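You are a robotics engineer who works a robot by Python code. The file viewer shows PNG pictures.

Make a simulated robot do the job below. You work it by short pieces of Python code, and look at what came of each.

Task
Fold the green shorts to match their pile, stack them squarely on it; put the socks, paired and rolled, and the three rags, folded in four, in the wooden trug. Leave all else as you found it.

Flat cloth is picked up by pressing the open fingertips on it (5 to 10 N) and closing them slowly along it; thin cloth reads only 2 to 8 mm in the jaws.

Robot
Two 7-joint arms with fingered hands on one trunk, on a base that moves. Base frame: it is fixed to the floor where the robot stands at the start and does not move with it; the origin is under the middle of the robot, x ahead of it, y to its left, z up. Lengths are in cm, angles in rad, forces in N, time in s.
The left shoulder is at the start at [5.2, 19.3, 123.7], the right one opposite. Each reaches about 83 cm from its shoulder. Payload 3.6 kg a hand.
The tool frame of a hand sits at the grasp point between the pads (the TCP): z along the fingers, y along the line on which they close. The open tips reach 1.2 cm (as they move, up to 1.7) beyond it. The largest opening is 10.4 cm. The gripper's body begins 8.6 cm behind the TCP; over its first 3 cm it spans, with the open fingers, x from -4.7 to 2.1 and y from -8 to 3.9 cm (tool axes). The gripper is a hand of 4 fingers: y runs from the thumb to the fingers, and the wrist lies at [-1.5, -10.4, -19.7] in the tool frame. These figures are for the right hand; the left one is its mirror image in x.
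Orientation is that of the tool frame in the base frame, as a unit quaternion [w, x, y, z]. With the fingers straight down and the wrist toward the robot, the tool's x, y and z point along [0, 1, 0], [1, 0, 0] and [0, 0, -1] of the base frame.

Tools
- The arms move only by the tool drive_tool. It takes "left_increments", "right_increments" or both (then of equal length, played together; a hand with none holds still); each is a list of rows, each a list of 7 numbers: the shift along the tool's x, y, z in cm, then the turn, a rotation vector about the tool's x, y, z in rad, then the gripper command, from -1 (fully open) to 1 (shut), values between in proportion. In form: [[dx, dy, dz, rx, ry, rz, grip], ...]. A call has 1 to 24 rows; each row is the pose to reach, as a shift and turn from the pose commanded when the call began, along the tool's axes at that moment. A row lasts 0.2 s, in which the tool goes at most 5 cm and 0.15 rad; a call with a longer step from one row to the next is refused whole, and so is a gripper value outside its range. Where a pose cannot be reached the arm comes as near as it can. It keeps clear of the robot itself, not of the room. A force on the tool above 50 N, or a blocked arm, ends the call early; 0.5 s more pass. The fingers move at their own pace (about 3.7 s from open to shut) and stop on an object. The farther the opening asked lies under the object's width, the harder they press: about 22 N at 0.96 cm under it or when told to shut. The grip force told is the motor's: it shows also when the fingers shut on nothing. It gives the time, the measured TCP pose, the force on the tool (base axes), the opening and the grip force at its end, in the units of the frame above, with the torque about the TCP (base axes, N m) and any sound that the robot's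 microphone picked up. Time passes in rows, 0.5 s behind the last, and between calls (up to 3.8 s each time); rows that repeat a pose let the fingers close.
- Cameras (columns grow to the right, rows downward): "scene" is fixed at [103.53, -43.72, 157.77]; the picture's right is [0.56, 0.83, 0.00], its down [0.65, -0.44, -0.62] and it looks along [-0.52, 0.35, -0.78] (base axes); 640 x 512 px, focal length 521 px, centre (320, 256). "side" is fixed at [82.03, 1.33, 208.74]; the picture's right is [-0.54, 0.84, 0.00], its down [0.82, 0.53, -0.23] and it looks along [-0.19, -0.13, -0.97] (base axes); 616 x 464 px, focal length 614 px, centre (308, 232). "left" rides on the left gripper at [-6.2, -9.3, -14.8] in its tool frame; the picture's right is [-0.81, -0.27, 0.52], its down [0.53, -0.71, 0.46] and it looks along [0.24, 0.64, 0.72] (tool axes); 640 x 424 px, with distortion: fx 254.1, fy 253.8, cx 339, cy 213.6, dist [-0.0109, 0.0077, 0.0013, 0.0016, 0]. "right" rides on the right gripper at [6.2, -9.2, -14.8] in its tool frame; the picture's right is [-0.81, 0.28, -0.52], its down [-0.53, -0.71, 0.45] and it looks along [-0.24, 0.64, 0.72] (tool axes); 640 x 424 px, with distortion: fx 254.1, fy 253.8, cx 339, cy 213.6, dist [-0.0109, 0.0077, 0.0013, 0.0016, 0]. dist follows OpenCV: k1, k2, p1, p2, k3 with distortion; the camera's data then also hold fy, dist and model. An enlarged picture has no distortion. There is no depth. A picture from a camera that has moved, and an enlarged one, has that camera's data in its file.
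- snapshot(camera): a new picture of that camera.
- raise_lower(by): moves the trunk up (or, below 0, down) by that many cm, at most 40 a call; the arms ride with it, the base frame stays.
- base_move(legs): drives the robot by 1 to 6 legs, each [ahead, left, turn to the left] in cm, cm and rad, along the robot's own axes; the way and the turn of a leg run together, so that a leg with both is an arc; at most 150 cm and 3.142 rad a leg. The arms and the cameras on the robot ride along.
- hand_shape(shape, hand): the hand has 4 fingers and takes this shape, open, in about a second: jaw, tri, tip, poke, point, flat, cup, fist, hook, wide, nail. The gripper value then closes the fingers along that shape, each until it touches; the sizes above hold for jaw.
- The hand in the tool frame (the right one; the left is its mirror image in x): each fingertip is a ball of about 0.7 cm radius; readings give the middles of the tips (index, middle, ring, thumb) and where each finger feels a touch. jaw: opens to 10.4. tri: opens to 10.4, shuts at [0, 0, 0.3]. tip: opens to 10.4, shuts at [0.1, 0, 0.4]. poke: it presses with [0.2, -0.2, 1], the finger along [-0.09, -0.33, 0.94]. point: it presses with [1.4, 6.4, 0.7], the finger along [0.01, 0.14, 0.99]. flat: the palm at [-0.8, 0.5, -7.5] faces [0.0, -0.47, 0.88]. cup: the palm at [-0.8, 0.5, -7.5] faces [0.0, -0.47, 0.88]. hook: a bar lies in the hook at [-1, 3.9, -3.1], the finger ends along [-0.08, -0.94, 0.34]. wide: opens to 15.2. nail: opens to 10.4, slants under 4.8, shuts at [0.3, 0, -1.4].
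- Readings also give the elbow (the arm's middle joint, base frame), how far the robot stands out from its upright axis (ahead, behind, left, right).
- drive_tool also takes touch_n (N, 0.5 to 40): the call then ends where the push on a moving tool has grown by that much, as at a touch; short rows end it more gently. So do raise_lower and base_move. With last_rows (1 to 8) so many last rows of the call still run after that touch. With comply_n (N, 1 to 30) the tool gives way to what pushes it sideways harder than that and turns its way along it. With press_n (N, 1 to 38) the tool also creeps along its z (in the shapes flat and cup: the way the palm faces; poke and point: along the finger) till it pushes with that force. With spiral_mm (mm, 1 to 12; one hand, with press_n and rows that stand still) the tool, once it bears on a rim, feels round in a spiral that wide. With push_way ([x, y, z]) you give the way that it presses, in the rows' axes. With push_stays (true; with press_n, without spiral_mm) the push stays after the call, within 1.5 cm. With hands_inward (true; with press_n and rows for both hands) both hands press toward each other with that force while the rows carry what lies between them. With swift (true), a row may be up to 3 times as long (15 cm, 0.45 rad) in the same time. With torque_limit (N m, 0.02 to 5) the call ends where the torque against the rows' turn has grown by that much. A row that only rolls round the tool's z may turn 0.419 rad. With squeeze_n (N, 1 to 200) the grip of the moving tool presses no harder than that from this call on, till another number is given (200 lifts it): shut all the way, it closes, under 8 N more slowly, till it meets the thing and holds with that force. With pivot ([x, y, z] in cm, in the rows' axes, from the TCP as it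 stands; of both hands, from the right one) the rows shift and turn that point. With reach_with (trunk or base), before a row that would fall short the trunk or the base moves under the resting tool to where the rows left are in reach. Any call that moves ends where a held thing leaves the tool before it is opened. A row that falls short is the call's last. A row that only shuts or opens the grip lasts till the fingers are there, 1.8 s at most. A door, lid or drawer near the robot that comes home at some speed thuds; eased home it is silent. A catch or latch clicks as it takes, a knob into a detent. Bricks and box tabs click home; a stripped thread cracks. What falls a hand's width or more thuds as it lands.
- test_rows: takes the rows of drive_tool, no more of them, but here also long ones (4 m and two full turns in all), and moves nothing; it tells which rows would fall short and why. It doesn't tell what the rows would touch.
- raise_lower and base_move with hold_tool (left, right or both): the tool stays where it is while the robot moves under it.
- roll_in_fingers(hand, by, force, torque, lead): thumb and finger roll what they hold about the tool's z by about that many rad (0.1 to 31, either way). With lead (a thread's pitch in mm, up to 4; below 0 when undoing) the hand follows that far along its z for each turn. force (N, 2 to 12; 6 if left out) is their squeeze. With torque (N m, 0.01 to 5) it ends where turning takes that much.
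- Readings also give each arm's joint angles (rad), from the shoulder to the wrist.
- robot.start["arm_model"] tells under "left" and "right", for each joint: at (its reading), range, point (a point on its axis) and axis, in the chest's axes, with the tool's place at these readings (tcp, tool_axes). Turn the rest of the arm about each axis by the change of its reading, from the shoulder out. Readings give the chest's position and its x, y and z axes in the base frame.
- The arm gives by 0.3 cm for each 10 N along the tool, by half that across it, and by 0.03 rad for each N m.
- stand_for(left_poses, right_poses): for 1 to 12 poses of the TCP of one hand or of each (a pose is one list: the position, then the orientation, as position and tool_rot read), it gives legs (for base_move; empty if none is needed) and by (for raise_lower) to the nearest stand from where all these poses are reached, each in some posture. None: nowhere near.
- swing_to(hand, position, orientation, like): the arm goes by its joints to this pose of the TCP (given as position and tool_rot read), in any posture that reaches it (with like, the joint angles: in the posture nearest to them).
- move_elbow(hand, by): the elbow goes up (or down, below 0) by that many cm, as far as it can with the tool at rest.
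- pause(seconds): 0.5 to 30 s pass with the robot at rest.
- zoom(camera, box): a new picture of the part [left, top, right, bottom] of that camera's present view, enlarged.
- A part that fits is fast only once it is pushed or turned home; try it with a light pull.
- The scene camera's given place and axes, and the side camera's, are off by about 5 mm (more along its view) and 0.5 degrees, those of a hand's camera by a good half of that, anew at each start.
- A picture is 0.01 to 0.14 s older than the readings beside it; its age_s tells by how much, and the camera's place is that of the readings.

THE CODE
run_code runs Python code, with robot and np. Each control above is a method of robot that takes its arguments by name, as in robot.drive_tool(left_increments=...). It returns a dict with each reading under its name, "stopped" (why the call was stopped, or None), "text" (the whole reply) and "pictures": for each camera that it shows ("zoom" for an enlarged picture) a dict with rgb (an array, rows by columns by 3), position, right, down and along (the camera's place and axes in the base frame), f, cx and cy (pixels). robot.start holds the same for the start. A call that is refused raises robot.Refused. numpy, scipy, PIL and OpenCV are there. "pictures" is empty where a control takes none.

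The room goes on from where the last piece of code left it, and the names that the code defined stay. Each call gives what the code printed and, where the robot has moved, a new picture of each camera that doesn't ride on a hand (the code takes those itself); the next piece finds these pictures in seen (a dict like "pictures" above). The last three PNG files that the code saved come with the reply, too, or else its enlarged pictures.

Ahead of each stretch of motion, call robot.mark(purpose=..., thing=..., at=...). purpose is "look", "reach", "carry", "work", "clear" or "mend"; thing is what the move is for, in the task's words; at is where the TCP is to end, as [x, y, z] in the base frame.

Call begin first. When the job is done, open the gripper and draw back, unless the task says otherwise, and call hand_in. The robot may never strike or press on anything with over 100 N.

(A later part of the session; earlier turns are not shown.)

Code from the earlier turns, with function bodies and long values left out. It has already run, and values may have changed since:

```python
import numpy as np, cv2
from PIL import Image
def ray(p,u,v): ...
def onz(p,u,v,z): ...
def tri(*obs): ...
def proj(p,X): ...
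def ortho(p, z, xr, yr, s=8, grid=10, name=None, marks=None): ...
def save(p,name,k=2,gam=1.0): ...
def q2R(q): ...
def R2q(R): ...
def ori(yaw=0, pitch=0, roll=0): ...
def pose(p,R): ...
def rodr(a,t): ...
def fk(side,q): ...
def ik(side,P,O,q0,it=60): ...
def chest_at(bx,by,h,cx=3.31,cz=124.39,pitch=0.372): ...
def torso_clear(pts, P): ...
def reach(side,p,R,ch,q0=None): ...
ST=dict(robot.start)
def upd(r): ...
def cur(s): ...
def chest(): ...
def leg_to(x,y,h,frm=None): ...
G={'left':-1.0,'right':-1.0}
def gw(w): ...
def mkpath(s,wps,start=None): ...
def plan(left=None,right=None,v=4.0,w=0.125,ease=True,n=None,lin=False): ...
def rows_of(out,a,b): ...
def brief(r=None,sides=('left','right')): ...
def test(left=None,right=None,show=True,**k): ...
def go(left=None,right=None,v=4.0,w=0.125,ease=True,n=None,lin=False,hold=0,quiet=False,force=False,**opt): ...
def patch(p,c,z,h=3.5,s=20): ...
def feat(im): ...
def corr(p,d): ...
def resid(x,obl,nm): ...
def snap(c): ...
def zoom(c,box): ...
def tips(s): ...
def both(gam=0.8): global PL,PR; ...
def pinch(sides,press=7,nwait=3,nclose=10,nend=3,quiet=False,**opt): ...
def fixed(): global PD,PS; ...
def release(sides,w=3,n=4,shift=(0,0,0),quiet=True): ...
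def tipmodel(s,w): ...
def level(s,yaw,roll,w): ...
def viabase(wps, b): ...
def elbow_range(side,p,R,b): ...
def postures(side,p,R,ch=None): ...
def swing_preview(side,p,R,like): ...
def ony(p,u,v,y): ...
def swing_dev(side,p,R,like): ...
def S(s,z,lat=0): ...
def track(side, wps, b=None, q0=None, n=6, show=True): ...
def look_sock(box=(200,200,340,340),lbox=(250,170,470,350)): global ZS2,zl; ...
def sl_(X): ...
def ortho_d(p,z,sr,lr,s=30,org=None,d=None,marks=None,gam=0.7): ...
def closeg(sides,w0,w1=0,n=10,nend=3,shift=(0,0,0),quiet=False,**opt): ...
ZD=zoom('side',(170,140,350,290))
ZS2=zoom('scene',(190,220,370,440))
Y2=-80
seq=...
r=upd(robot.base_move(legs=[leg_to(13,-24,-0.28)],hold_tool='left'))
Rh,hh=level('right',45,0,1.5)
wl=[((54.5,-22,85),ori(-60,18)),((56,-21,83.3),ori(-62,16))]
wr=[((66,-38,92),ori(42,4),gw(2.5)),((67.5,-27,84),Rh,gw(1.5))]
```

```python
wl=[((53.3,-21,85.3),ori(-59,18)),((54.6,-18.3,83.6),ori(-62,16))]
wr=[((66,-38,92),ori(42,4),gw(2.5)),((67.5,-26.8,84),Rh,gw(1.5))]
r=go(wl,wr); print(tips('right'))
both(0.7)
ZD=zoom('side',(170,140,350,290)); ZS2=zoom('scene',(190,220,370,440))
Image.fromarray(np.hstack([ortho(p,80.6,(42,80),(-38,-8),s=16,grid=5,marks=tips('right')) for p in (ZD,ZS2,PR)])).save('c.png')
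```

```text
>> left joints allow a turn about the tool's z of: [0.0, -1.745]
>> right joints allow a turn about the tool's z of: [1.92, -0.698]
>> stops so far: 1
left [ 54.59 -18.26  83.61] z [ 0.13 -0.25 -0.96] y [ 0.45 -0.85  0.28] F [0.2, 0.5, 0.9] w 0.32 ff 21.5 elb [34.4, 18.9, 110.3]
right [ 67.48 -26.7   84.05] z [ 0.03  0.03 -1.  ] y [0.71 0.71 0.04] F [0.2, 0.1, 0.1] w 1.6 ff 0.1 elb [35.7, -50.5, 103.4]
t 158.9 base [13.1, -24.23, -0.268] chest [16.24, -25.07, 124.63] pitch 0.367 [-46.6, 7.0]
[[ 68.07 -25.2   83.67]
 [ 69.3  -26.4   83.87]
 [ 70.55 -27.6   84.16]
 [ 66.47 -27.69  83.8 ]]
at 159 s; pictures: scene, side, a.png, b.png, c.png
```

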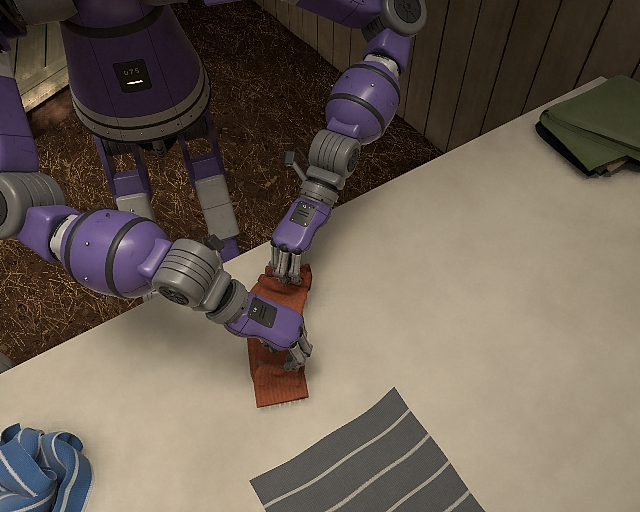

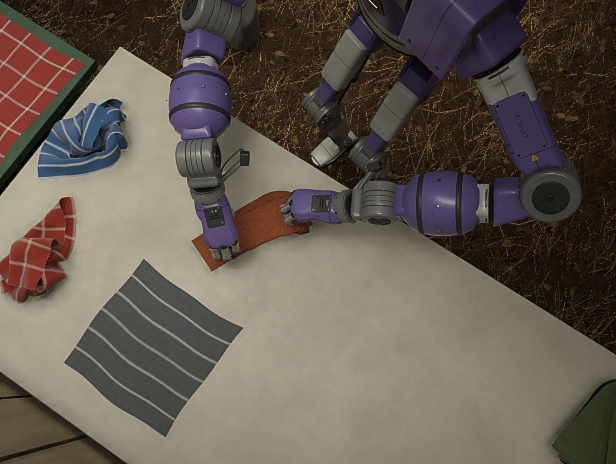

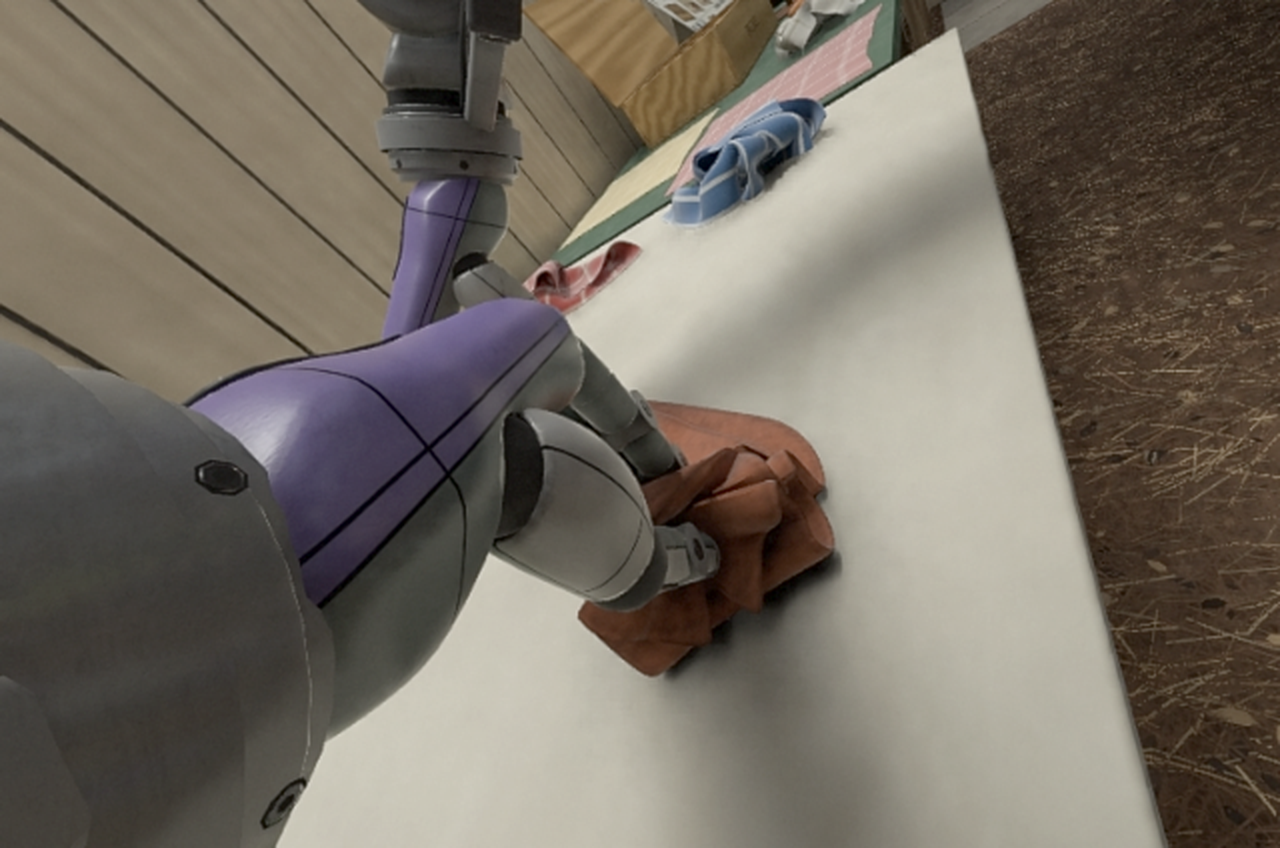

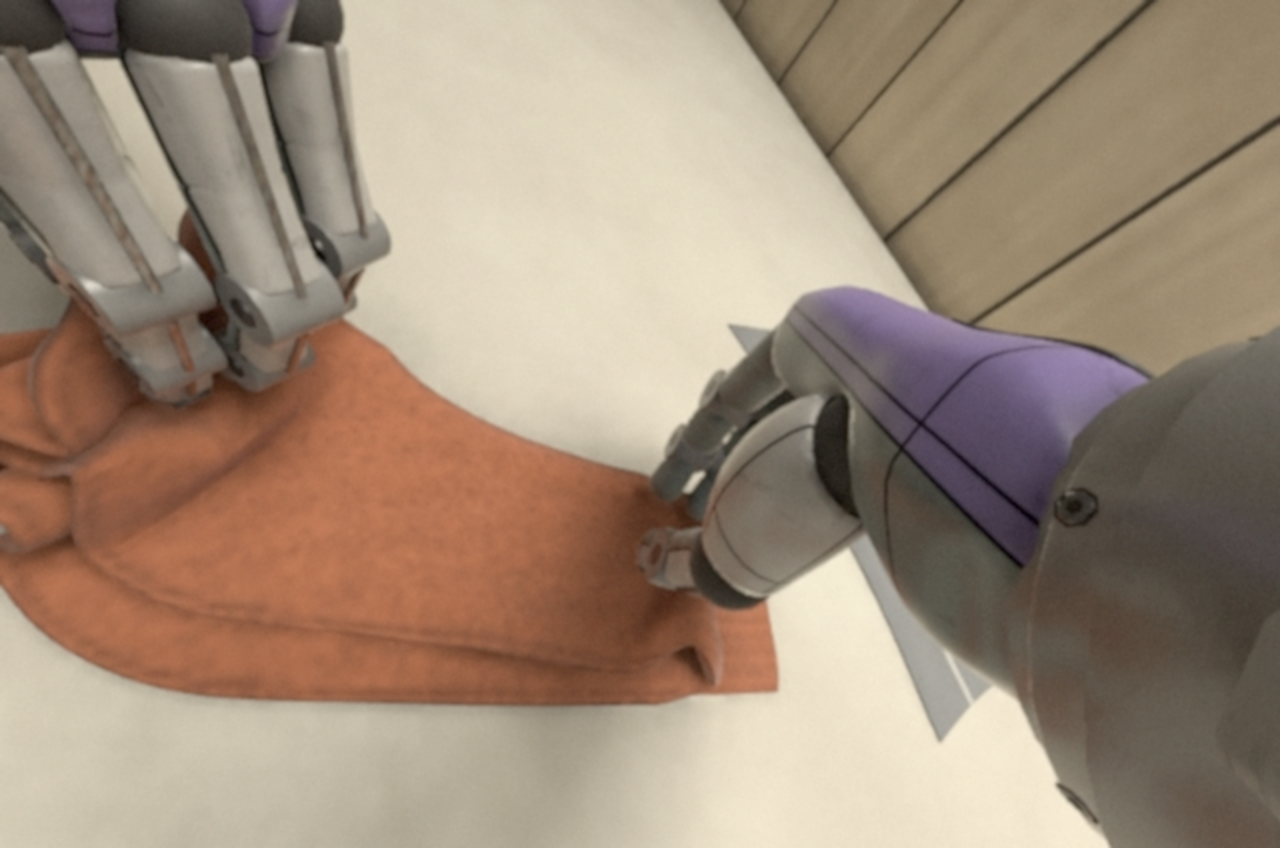

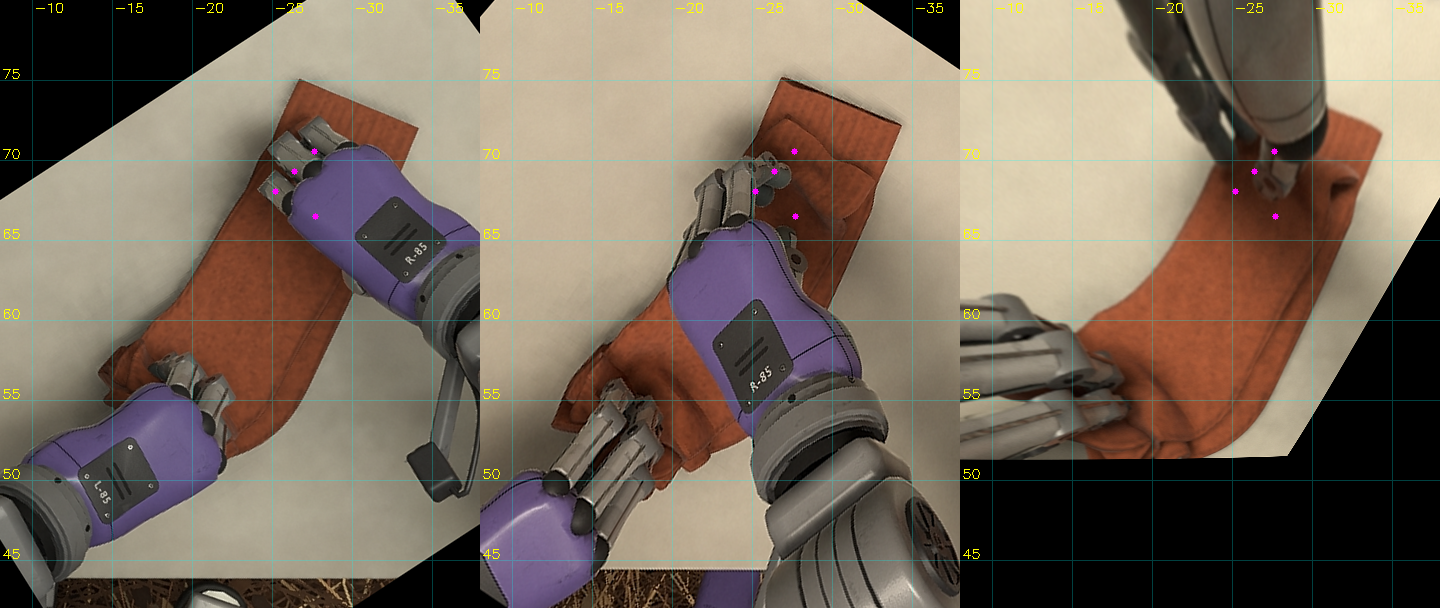

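```python
z=zoom('left',(250,0,480,130)); save(z,'a.png',2.2,0.8)
robot.mark(purpose="mend",thing="socks",at=[65.8,-26.3,81.3])
r=go(right=[((66,-26.3,82.6),Rh),((65.8,-26.3,81.7),Rh)],n=3,quiet=True)
r=upd(robot.drive_tool(right_increments=[[0,0,0,0,0,0,G['right']]]*3,press_n=10,push_stays=True)); brief(r)
```

```text
>> left_mean force: [0.3, 0.47, 0.83]
>> right_mean force: [-0.4, -0.53, 6.73]
>> right_still pressing with: 10
>> right joints allow a turn about the tool's z of: [1.571, -0.873]
>> stops so far: 1
left [ 54.55 -18.25  83.61] z [ 0.13 -0.25 -0.96] y [ 0.45 -0.85  0.28] F [0.2, 0.4, 0.8] w 0.32 ff 22.1 elb [34.3, 18.9, 110.3]
right [ 65.96 -26.23  81.32] z [ 0.03  0.04 -1.  ] y [0.71 0.71 0.05] F [0.6, 0.0, 8.4] w 1.48 ff 3.4 elb [34.4, -50.4, 102.0]
t 161.1 base [13.1, -24.22, -0.268] chest [16.22, -25.04, 124.63] pitch 0.366 [-46.6, 7.0]
at 161 s; pictures: scene, side, a.png
```

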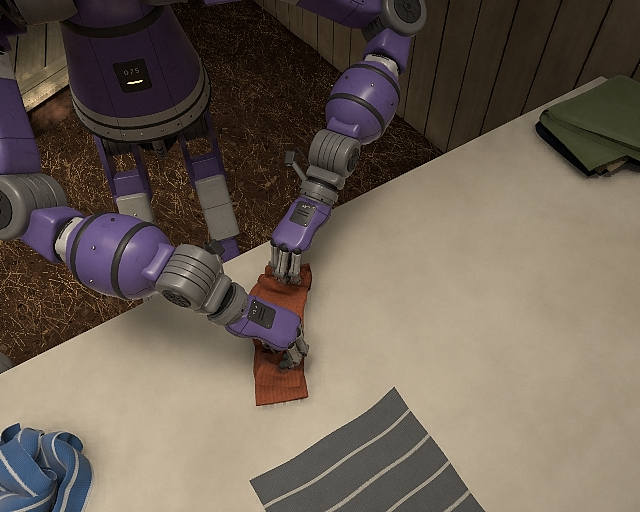

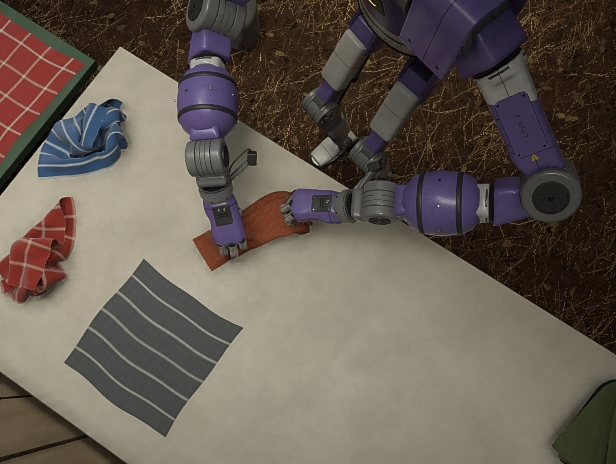

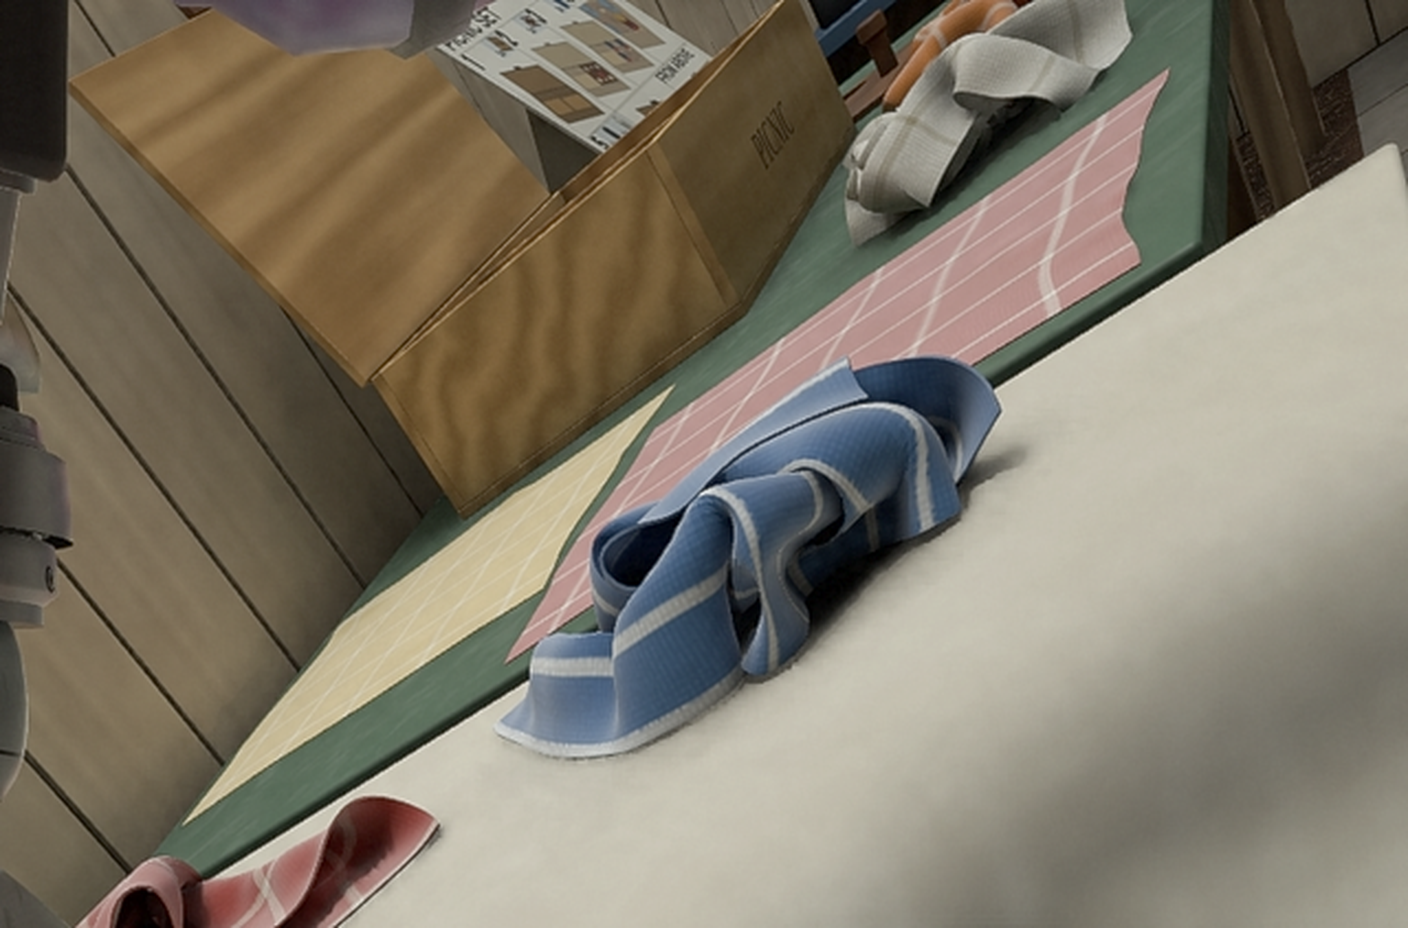

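```python
robot.mark(purpose="mend",thing="socks",at=[52,-10,84])
r=go([((54.3,-17.6,83.8),ori(-62,16)),((52,-11,84.5),ori(-64,18))],v=1.0,squeeze_n=2)
brief(None,('right',))
look_sock(box=(230,190,390,380))
```

```text
>> right_still pressing with: 10
>> left joints allow a turn about the tool's z of: [0.0, 0.0]
>> stops so far: 1
left [ 51.98 -11.06  84.51] z [ 0.14 -0.28 -0.95] y [ 0.42 -0.85  0.31] F [-0.1, 0.2, 0.7] w 0.14 ff 1.8 elb [34.7, 21.8, 119.6]
t 163.7 base [13.1, -24.22, -0.268] chest [16.19, -25.05, 124.64] pitch 0.366 [-46.6, 7.0]
right [ 65.96 -26.19  81.37] z [ 0.03  0.04 -1.  ] y [0.71 0.71 0.05] F [0.6, 0.9, 10.4] w 1.15 ff 0.6 elb [34.4, -50.4, 102.0]
t 163.7 base [13.1, -24.22, -0.268] chest [16.19, -25.05, 124.64] pitch 0.366 [-46.6, 7.0]
at 164 s; pictures: scene, side, b.png, a.png, c.png
```

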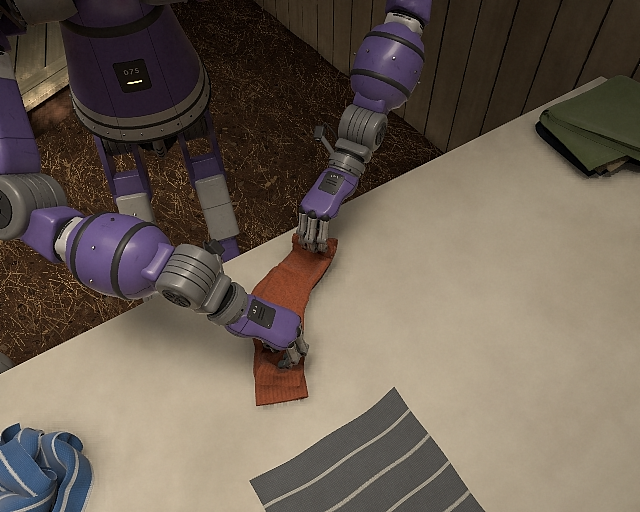

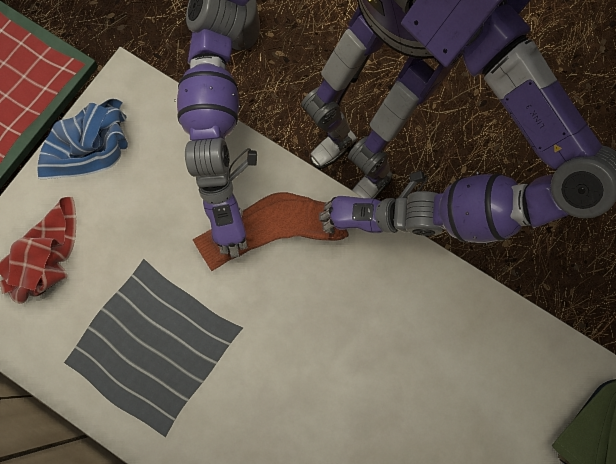

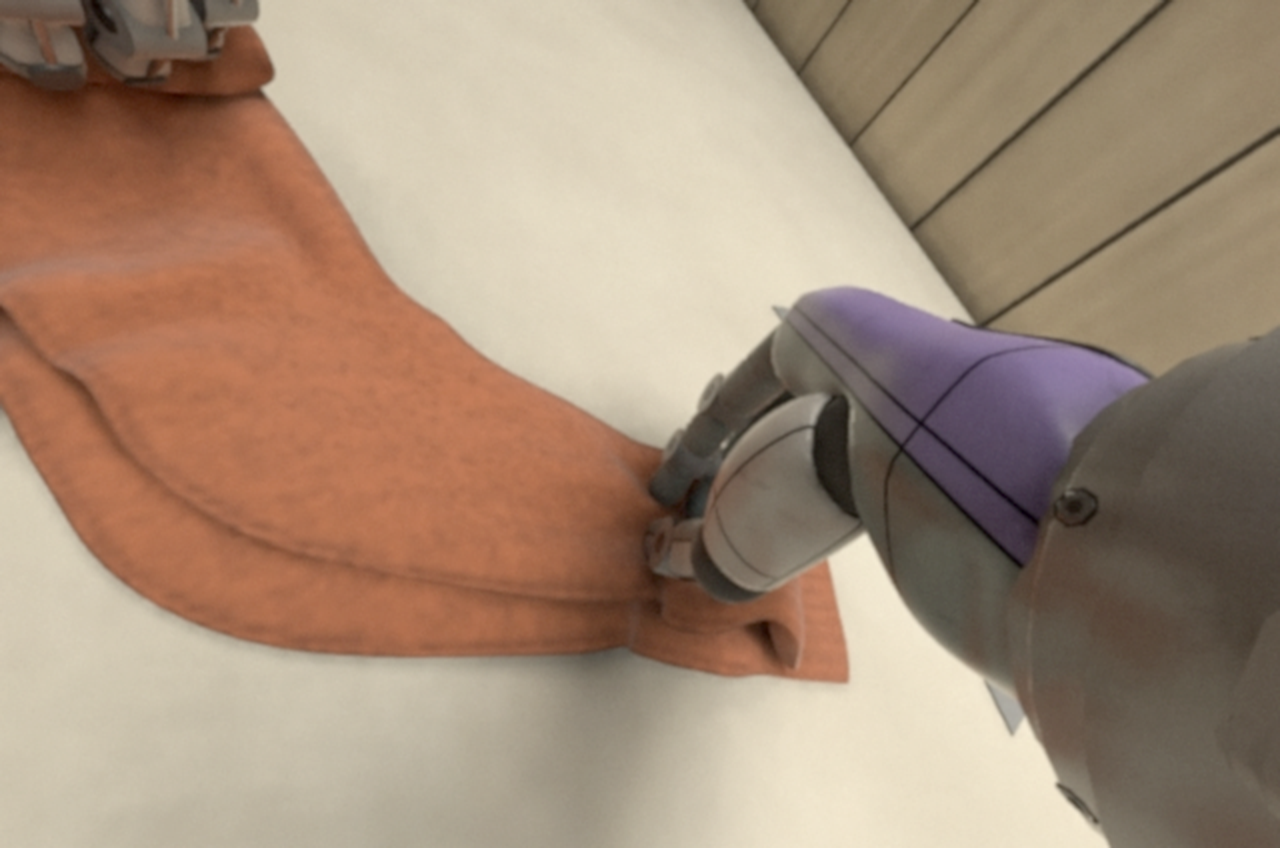

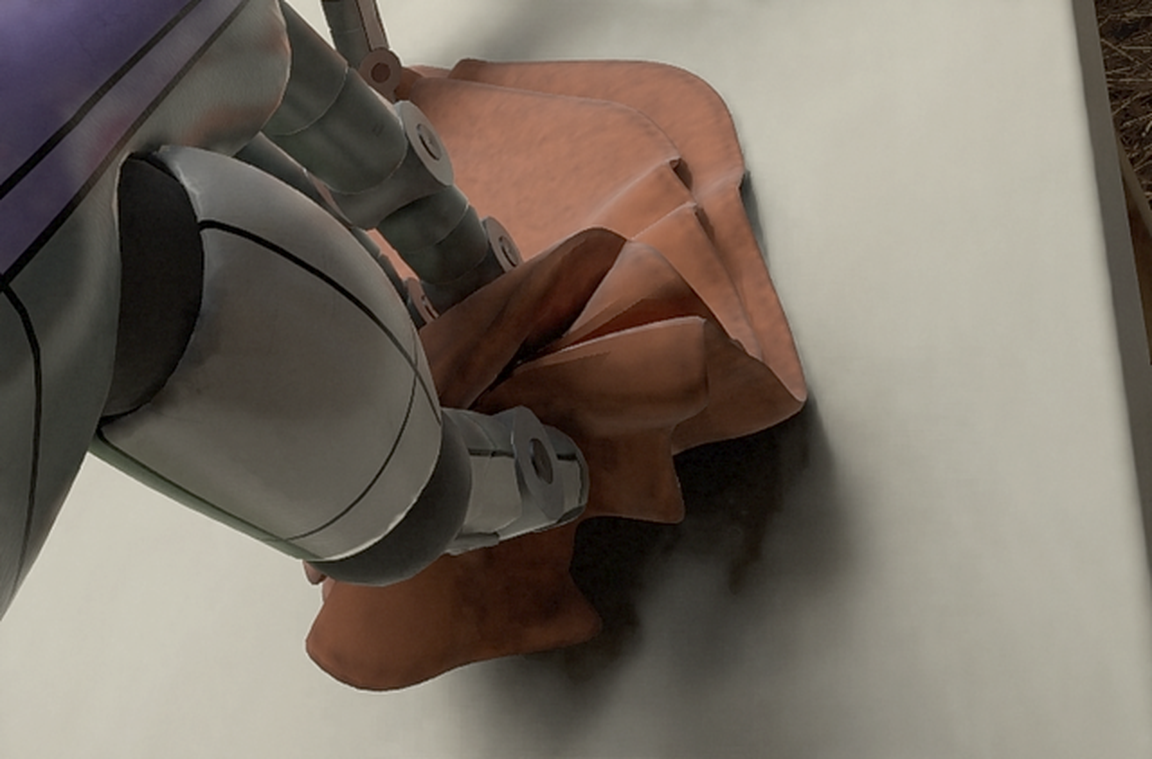

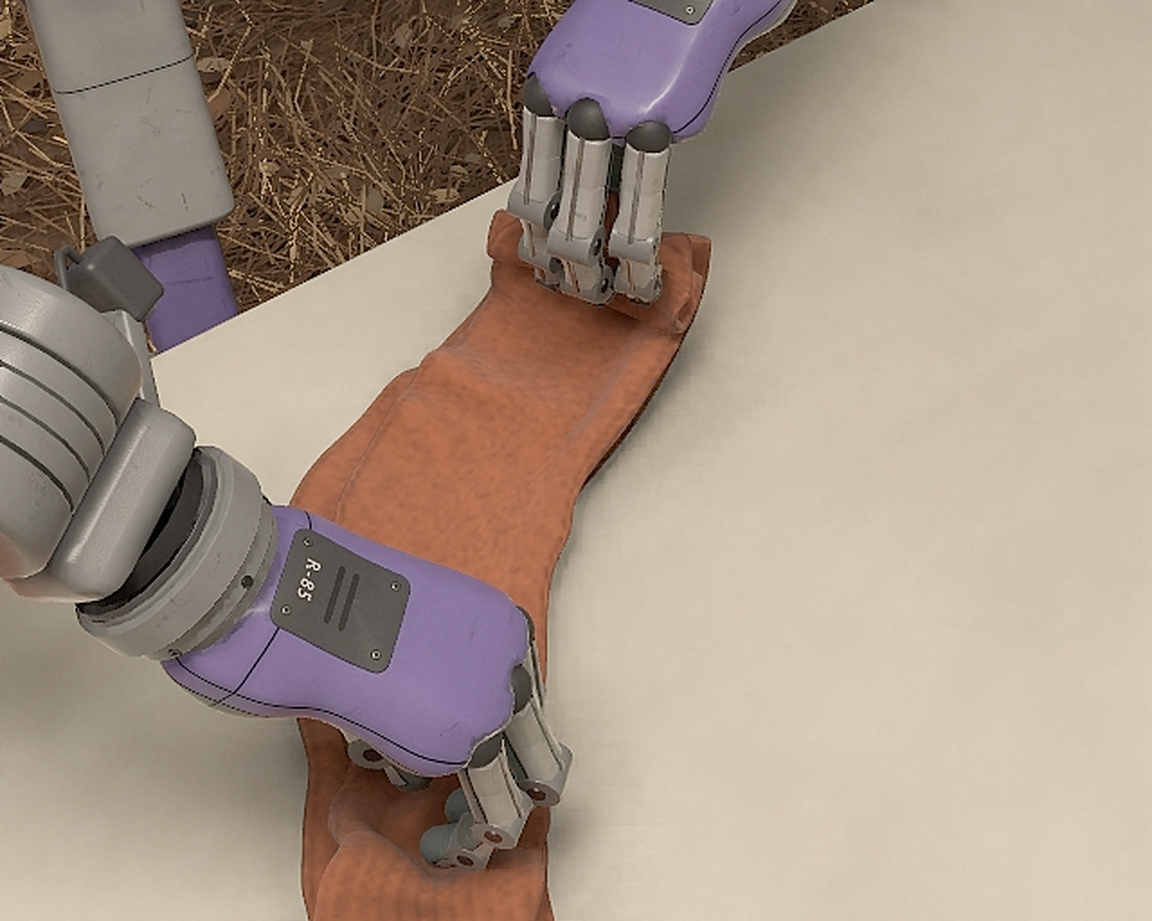

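```python
print(ST['left_joint angles'])
wl=[((51,-8,84.3),ori(-62,32)),((50.3,-5.8,83),ori(-60,48))]
track('left',wl); test(wl)
```

```text
[1.011, 1.491, -1.538, 2.101, 0.965, 0.086, -0.019]
[51. -8. 84.] err 0.0 [ 0.92  1.51 -1.64  1.95  0.86  0.57  0.02] elb [ 34.  22. 120.] marg 0.57
[50. -6. 83.] err 0.0 [ 0.79  1.38 -1.71  1.67  0.87  1.08 -0.01] elb [ 34.  21. 116.] marg 0.85
N 5 | every row is in reach
at 164 s; pictures: scene, side
```

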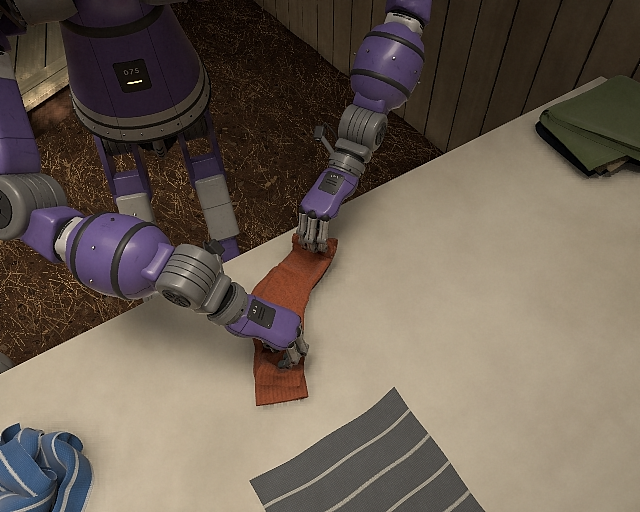

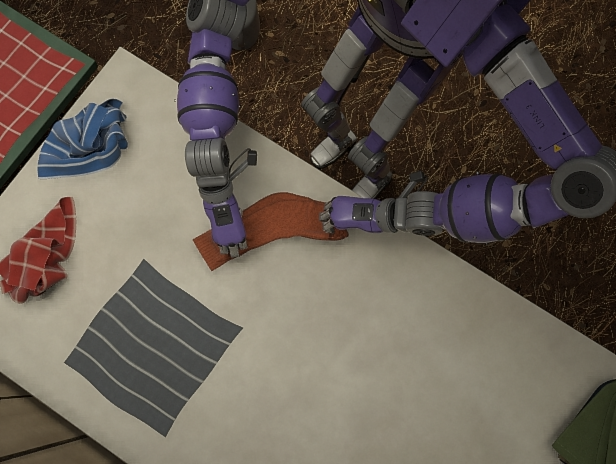

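```python
print(G)
print(wl)
fixed()
```

```text
{'left': 1.0, 'right': 0.7115384615384616}
[((51, -8, 84.3), Rotation.from_matrix(array([[ 0.88294759,  0.39813447,  0.24878203],
                            [ 0.46947156, -0.74878203, -0.46789094],
                            [ 0.        ,  0.52991926, -0.8480481 ]]))), ((50.3, -5.8, 83), Rotation.from_matrix(array([[ 8.66025404e-01,  3.34565303e-01,  3.71572413e-01],
                            [ 5.00000000e-01, -5.79484104e-01, -6.43582298e-01],
                            [ 2.77555756e-17,  7.43144825e-01, -6.69130606e-01]])))]
at 164 s; pictures: none, as the robot has not moved
```

```python
look_sock()
ortho(PD,80.5,(40,100),(-50,10),s=14,name='b.png')
brief()
for s in ('left','right'): print(s,ST[s+'_joint angles'])
```

```text
left [ 51.98 -11.06  84.51] z [ 0.14 -0.28 -0.95] y [ 0.42 -0.85  0.31] F [-0.1, 0.2, 0.7] w 0.14 ff 1.8 elb [34.7, 21.8, 119.6]
right [ 65.96 -26.19  81.37] z [ 0.03  0.04 -1.  ] y [0.71 0.71 0.05] F [0.6, 0.9, 10.4] w 1.15 ff 0.6 elb [34.4, -50.4, 102.0]
t 163.7 base [13.1, -24.22, -0.268] chest [16.19, -25.05, 124.64] pitch 0.366 [-46.6, 7.0]
left [1.011, 1.491, -1.538, 2.101, 0.965, 0.086, -0.019]
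right [1.114, 0.089, -1.025, 1.222, 0.81, -0.92, -0.225]
at 164 s; pictures: a.png, c.png, b.png
```

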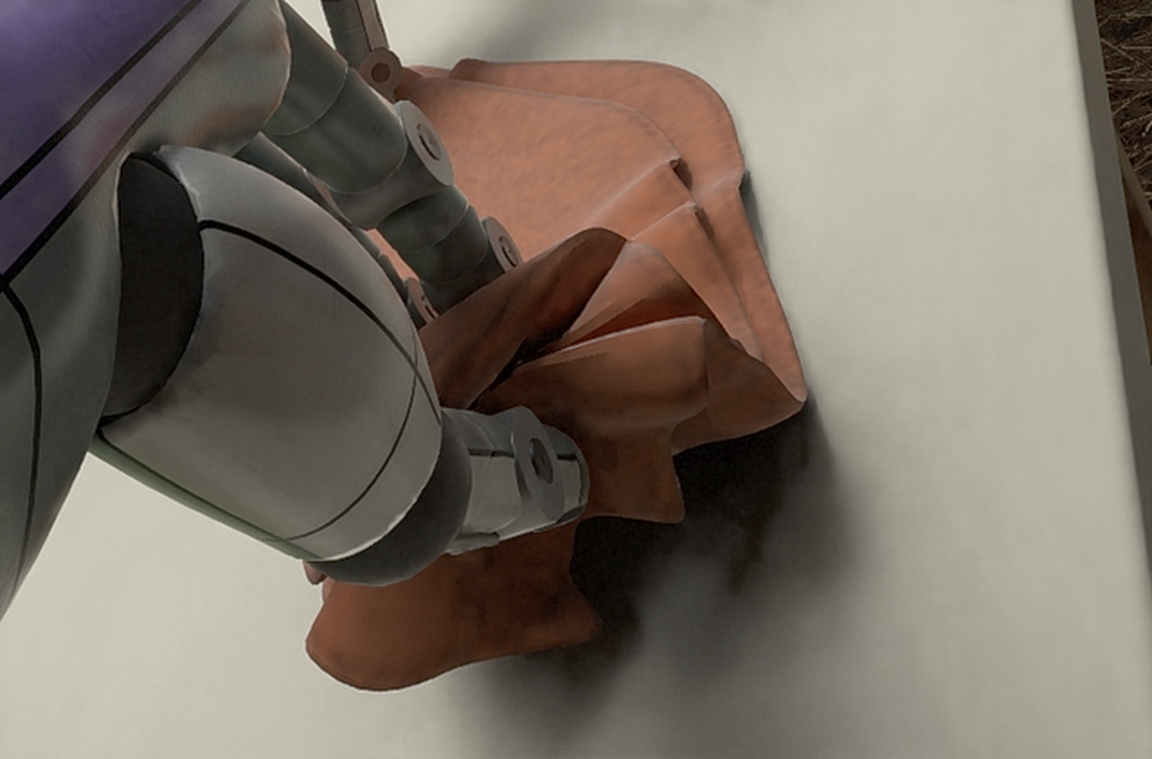

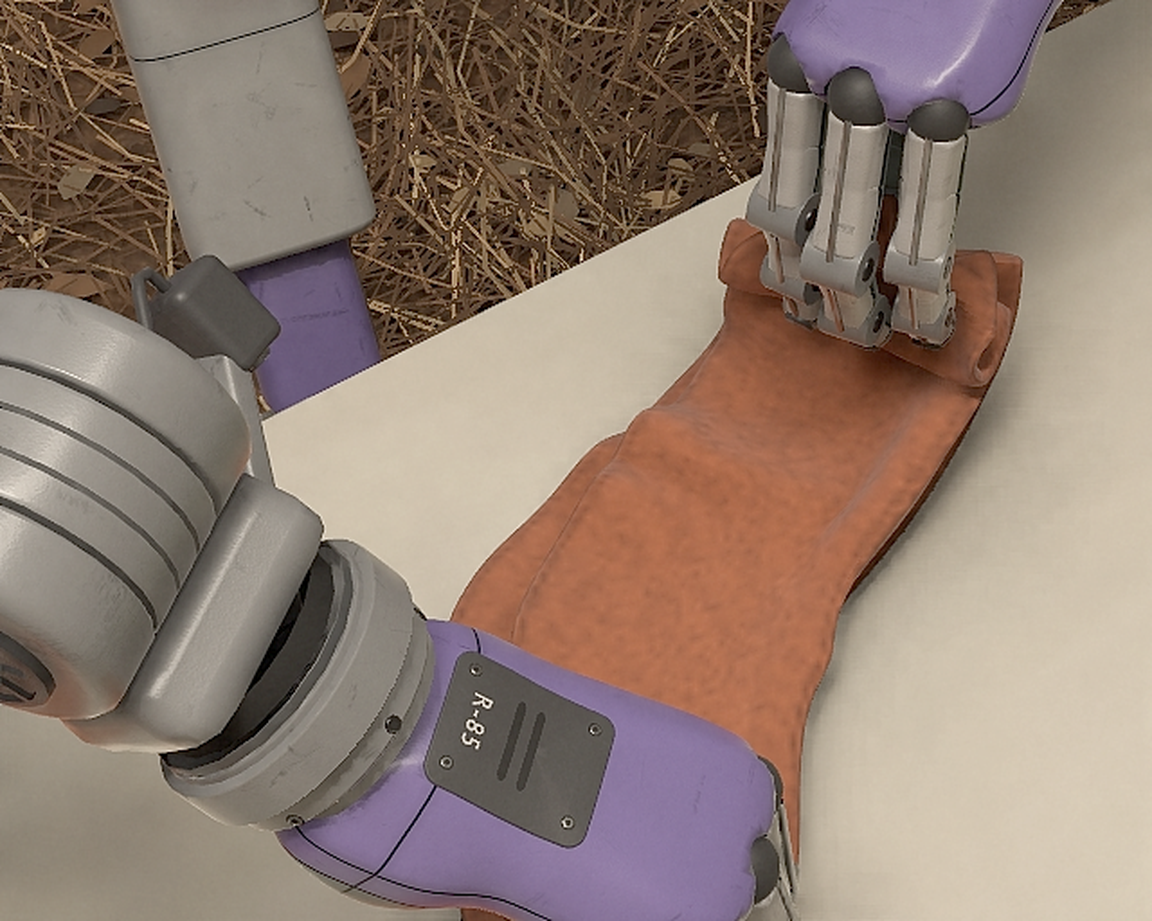

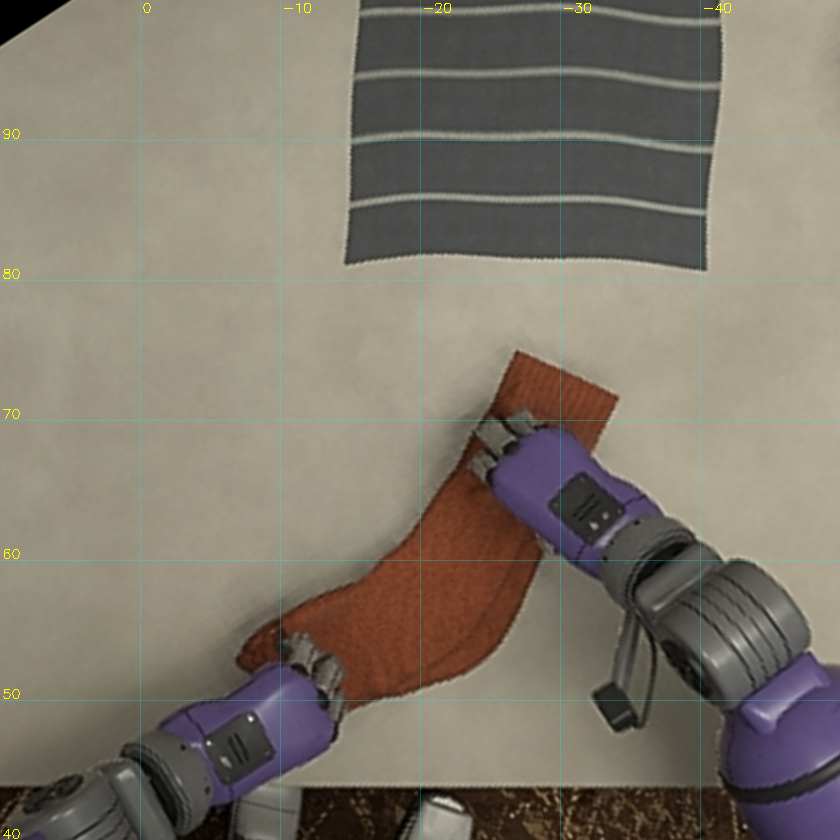

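```python
robot.mark(purpose='work',thing='socks',at=[50.3,-5.8,83])
r=go(left=[(p,R,1.0) for p,R in wl],v=2.5)
print(ST['left_joint angles'])
look_sock(box=(220,180,360,320))
fixed(); ortho(PD,80.5,(40,80),(-40,10),s=16,name='b.png');
```

```text
>> right_still pressing with: 10
>> left joints allow a turn about the tool's z of: [3.491, -2.094]
>> stops so far: 1
left [50.33 -5.83 83.03] z [ 0.37 -0.65 -0.67] y [ 0.33 -0.58  0.75] F [1.1, -1.9, 0.5] w 0.16 ff 2.2 elb [34.4, 21.1, 115.6]
t 165.1 base [13.1, -24.23, -0.268] chest [16.2, -25.06, 124.64] pitch 0.366 [-46.6, 7.0]
[0.782, 1.375, -1.691, 1.665, 0.862, 1.08, -0.01]
at 165 s; pictures: scene, side, a.png, c.png, b.png
```

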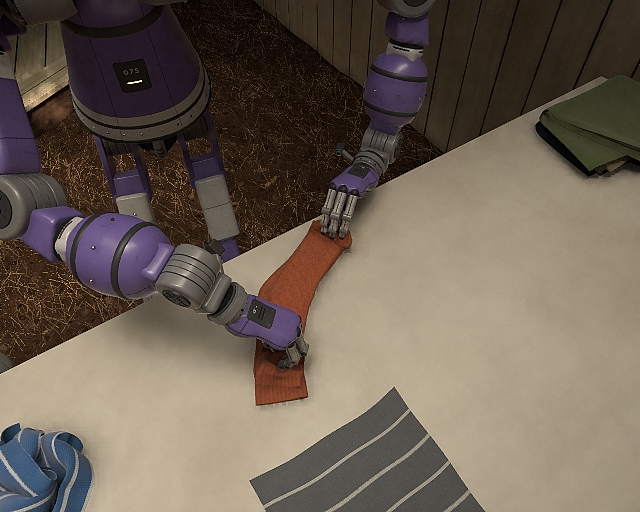

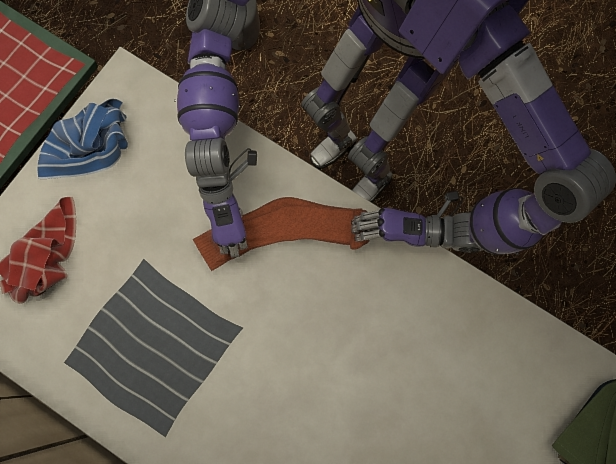

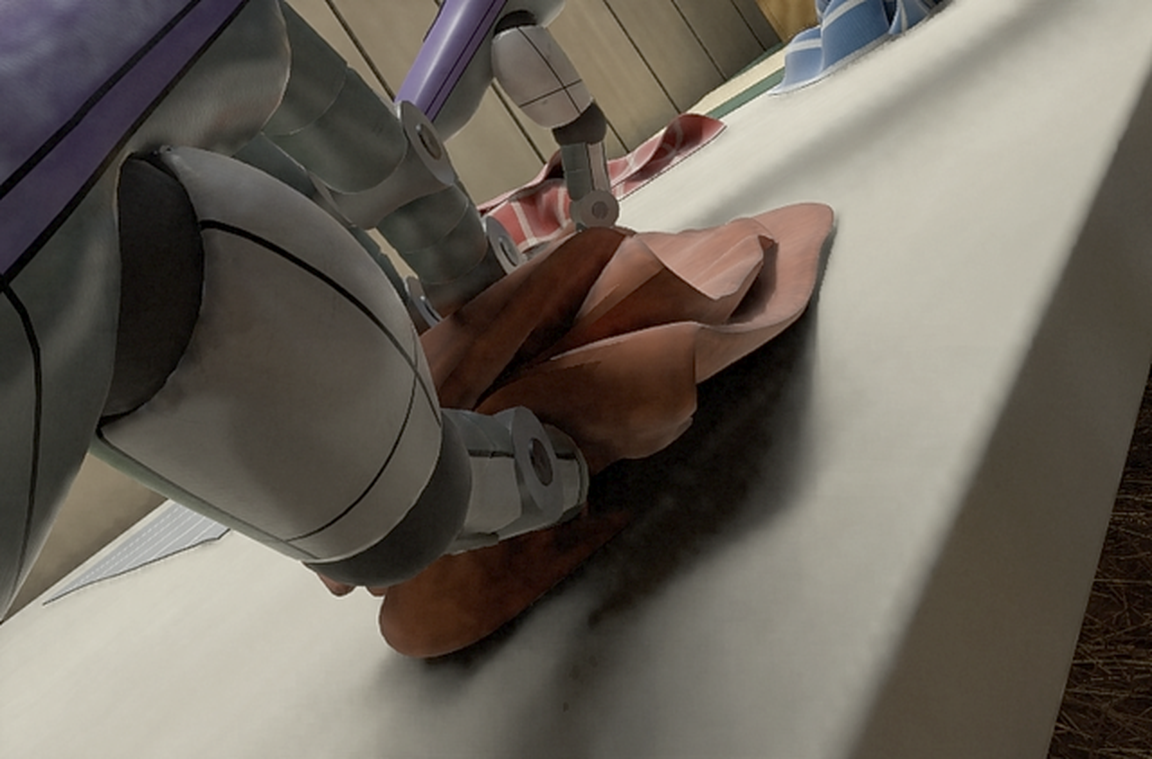

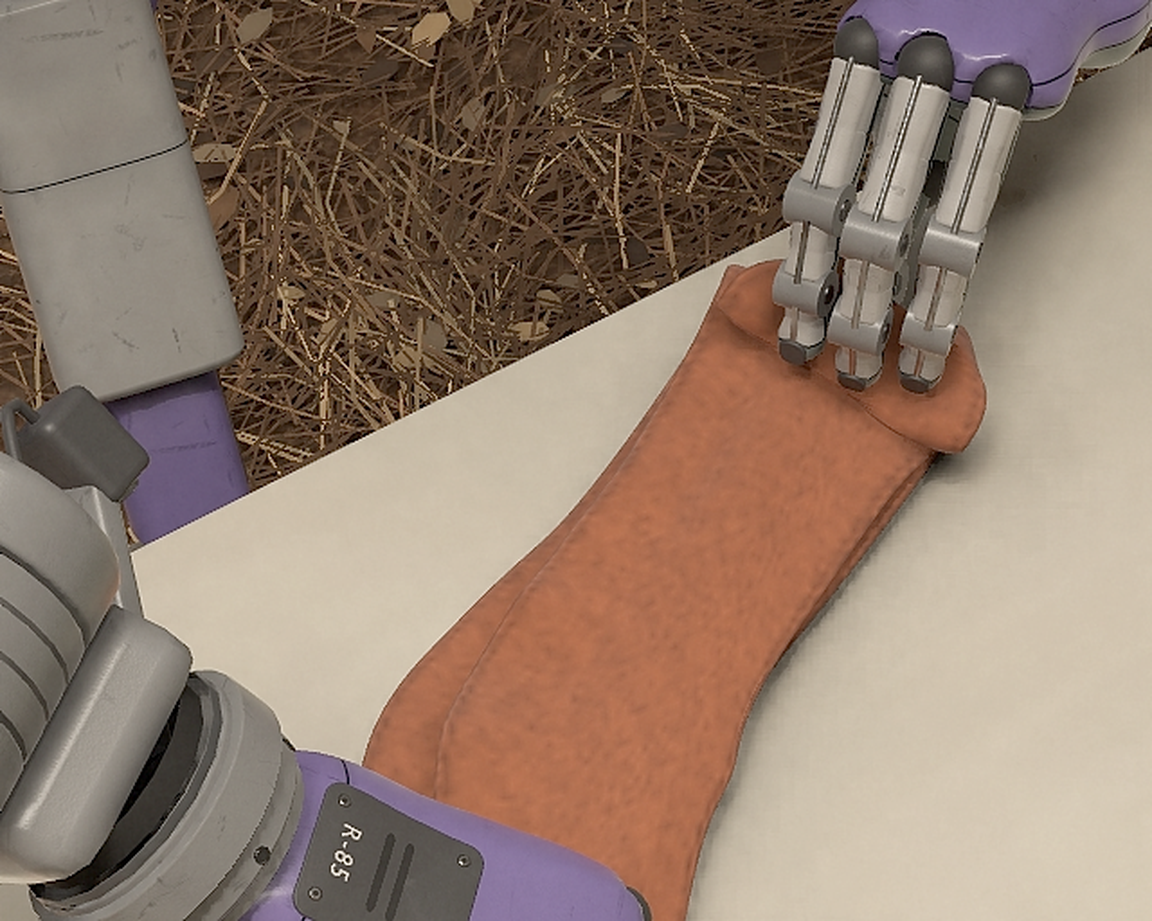

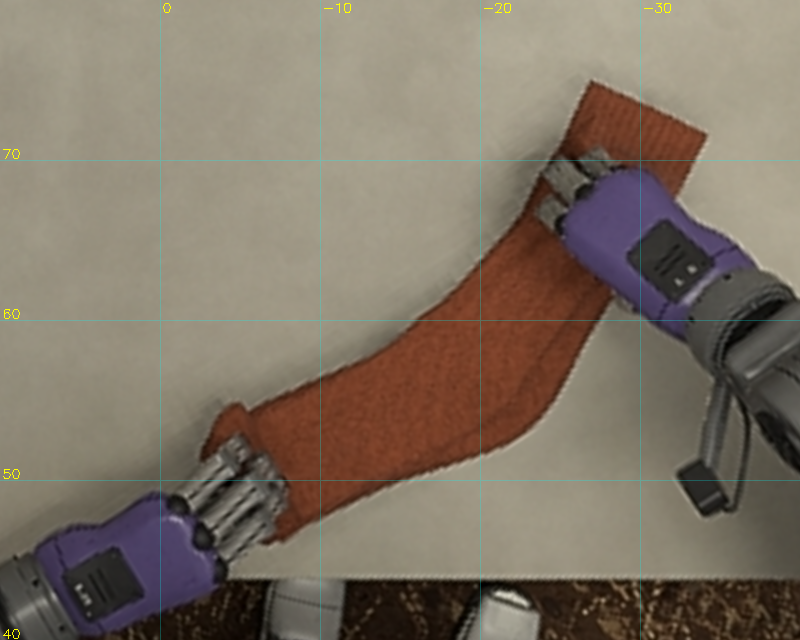

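```python
p,R=cur('left')
R5,h5=level('left',-66,0,7); print(h5,R5.apply([0,0,1]))
d=np.array([np.cos(np.radians(-62)),np.sin(np.radians(-62)),0])
w1=[(p-0.6*d+[0,0,-0.2],ori(-60,50),gw(2.5)),(p-2.6*d+[0,0,0.2],ori(-60,50),gw(4)),(p-4*d+[0,0,2.5],ori(-61,42),gw(5.5)),(p-2.5*d+[0,0,5],ori(-64,22),gw(7))]
track('left',w1); test(left=w1,v=2)
print(ST['left_fingertips'] if 'left_fingertips' in ST else [k for k in ST])
print(tips('left'))
```

```text
1.0106905134316269 [ 0.00922777 -0.02072591 -0.99974261]
[50. -5. 83.] err 0.0 [ 0.76  1.36 -1.7   1.62  0.86  1.15 -0.01] elb [ 34.  21. 115.] marg 0.86
[49. -4. 83.] err 0.0 [ 0.74  1.39 -1.71  1.61  0.85  1.2   0.  ] elb [ 34.  21. 116.] marg 0.81
[48. -2. 86.] err 0.0 [ 0.79  1.55 -1.7   1.79  0.8   1.01  0.05] elb [ 33.  23. 121.] marg 0.73
[49. -4. 88.] err 0.0 [ 0.85  1.74 -1.49  2.09  0.57  0.42  0.35] elb [ 31.  23. 126.] marg 0.42
N 7 | every row is in reach
[[-0.63, 1.09, 0.43], [1.22, 0.69, 0.46], [2.82, 0.11, 0.11], [0.02, -1.38, 0.39]]
[[50.3  -7.05 83.55]
 [51.79 -5.92 83.24]
 [52.85 -4.56 83.04]
 [50.04 -5.27 81.74]]
at 165 s; pictures: scene, side
```

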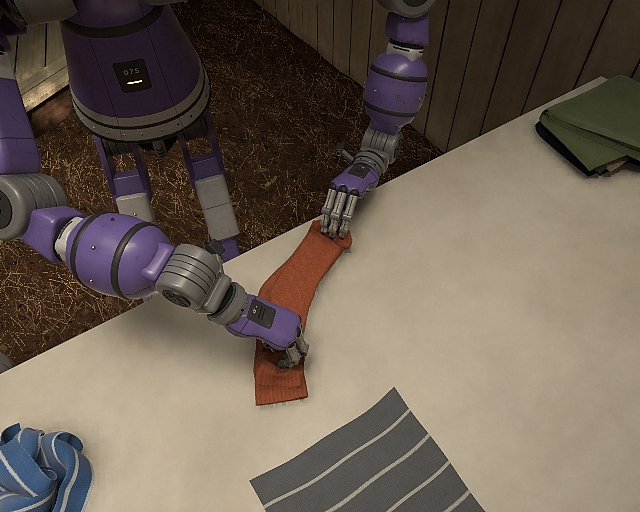

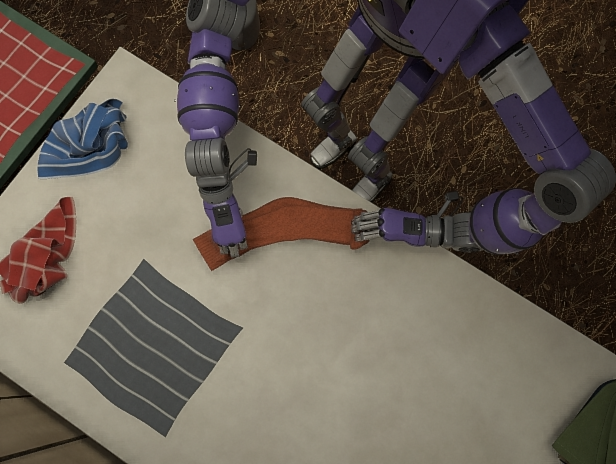

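```python
w1=[(p-0.3*d+[0,0,0.35],ori(-60,50),gw(2.5)),(p-2.0*d+[0,0,1.0],ori(-60,50),gw(4.5)),(p-2.0*d+[0,0,2.6],ori(-60,36),gw(6.5)),(p+0.5*d+[0,0,3.2],ori(-62,18),gw(7.5))]
track('left',w1)
robot.mark(purpose='clear',thing='socks',at=w1[-1][0].tolist())
r=go(left=w1,n=11,squeeze_n=8)
print(ST['left_joint angles'])
look_sock(box=(280,180,390,290))
fixed(); ortho(PD,80.5,(40,80),(-40,10),s=16,name='b.png');
```

```text
[50. -6. 83.] err 0.0 [ 0.77  1.37 -1.69  1.65  0.86  1.13 -0.01] elb [ 34.  21. 115.] marg 0.87
[49. -4. 84.] err 0.0 [ 0.76  1.41 -1.7   1.65  0.85  1.17 -0.  ] elb [ 34.  21. 116.] marg 0.84
[49. -4. 86.] err 0.0 [ 0.83  1.59 -1.66  1.91  0.84  0.79  0.03] elb [ 32.  23. 122.] marg 0.61
[51. -6. 86.] err 0.0 [ 0.9   1.65 -1.48  2.12  0.67  0.21  0.29] elb [ 32.  23. 124.] marg 0.39
>> right_still pressing with: 10
>> left joints allow a turn about the tool's z of: [0.0, 0.0]
>> stops so far: 1
left [50.56 -6.22 86.21] z [ 0.14 -0.27 -0.95] y [ 0.45 -0.84  0.3 ] F [0.0, 0.4, 0.3] w 7.43 ff 0.0 elb [32.2, 23.0, 123.6]
t 167.9 base [13.1, -24.22, -0.268] chest [16.19, -25.05, 124.64] pitch 0.366 [-46.6, 7.0]
[0.867, 1.646, -1.442, 2.122, 0.625, 0.199, 0.337]
at 168 s; pictures: scene, side, a.png, c.png, b.png
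```

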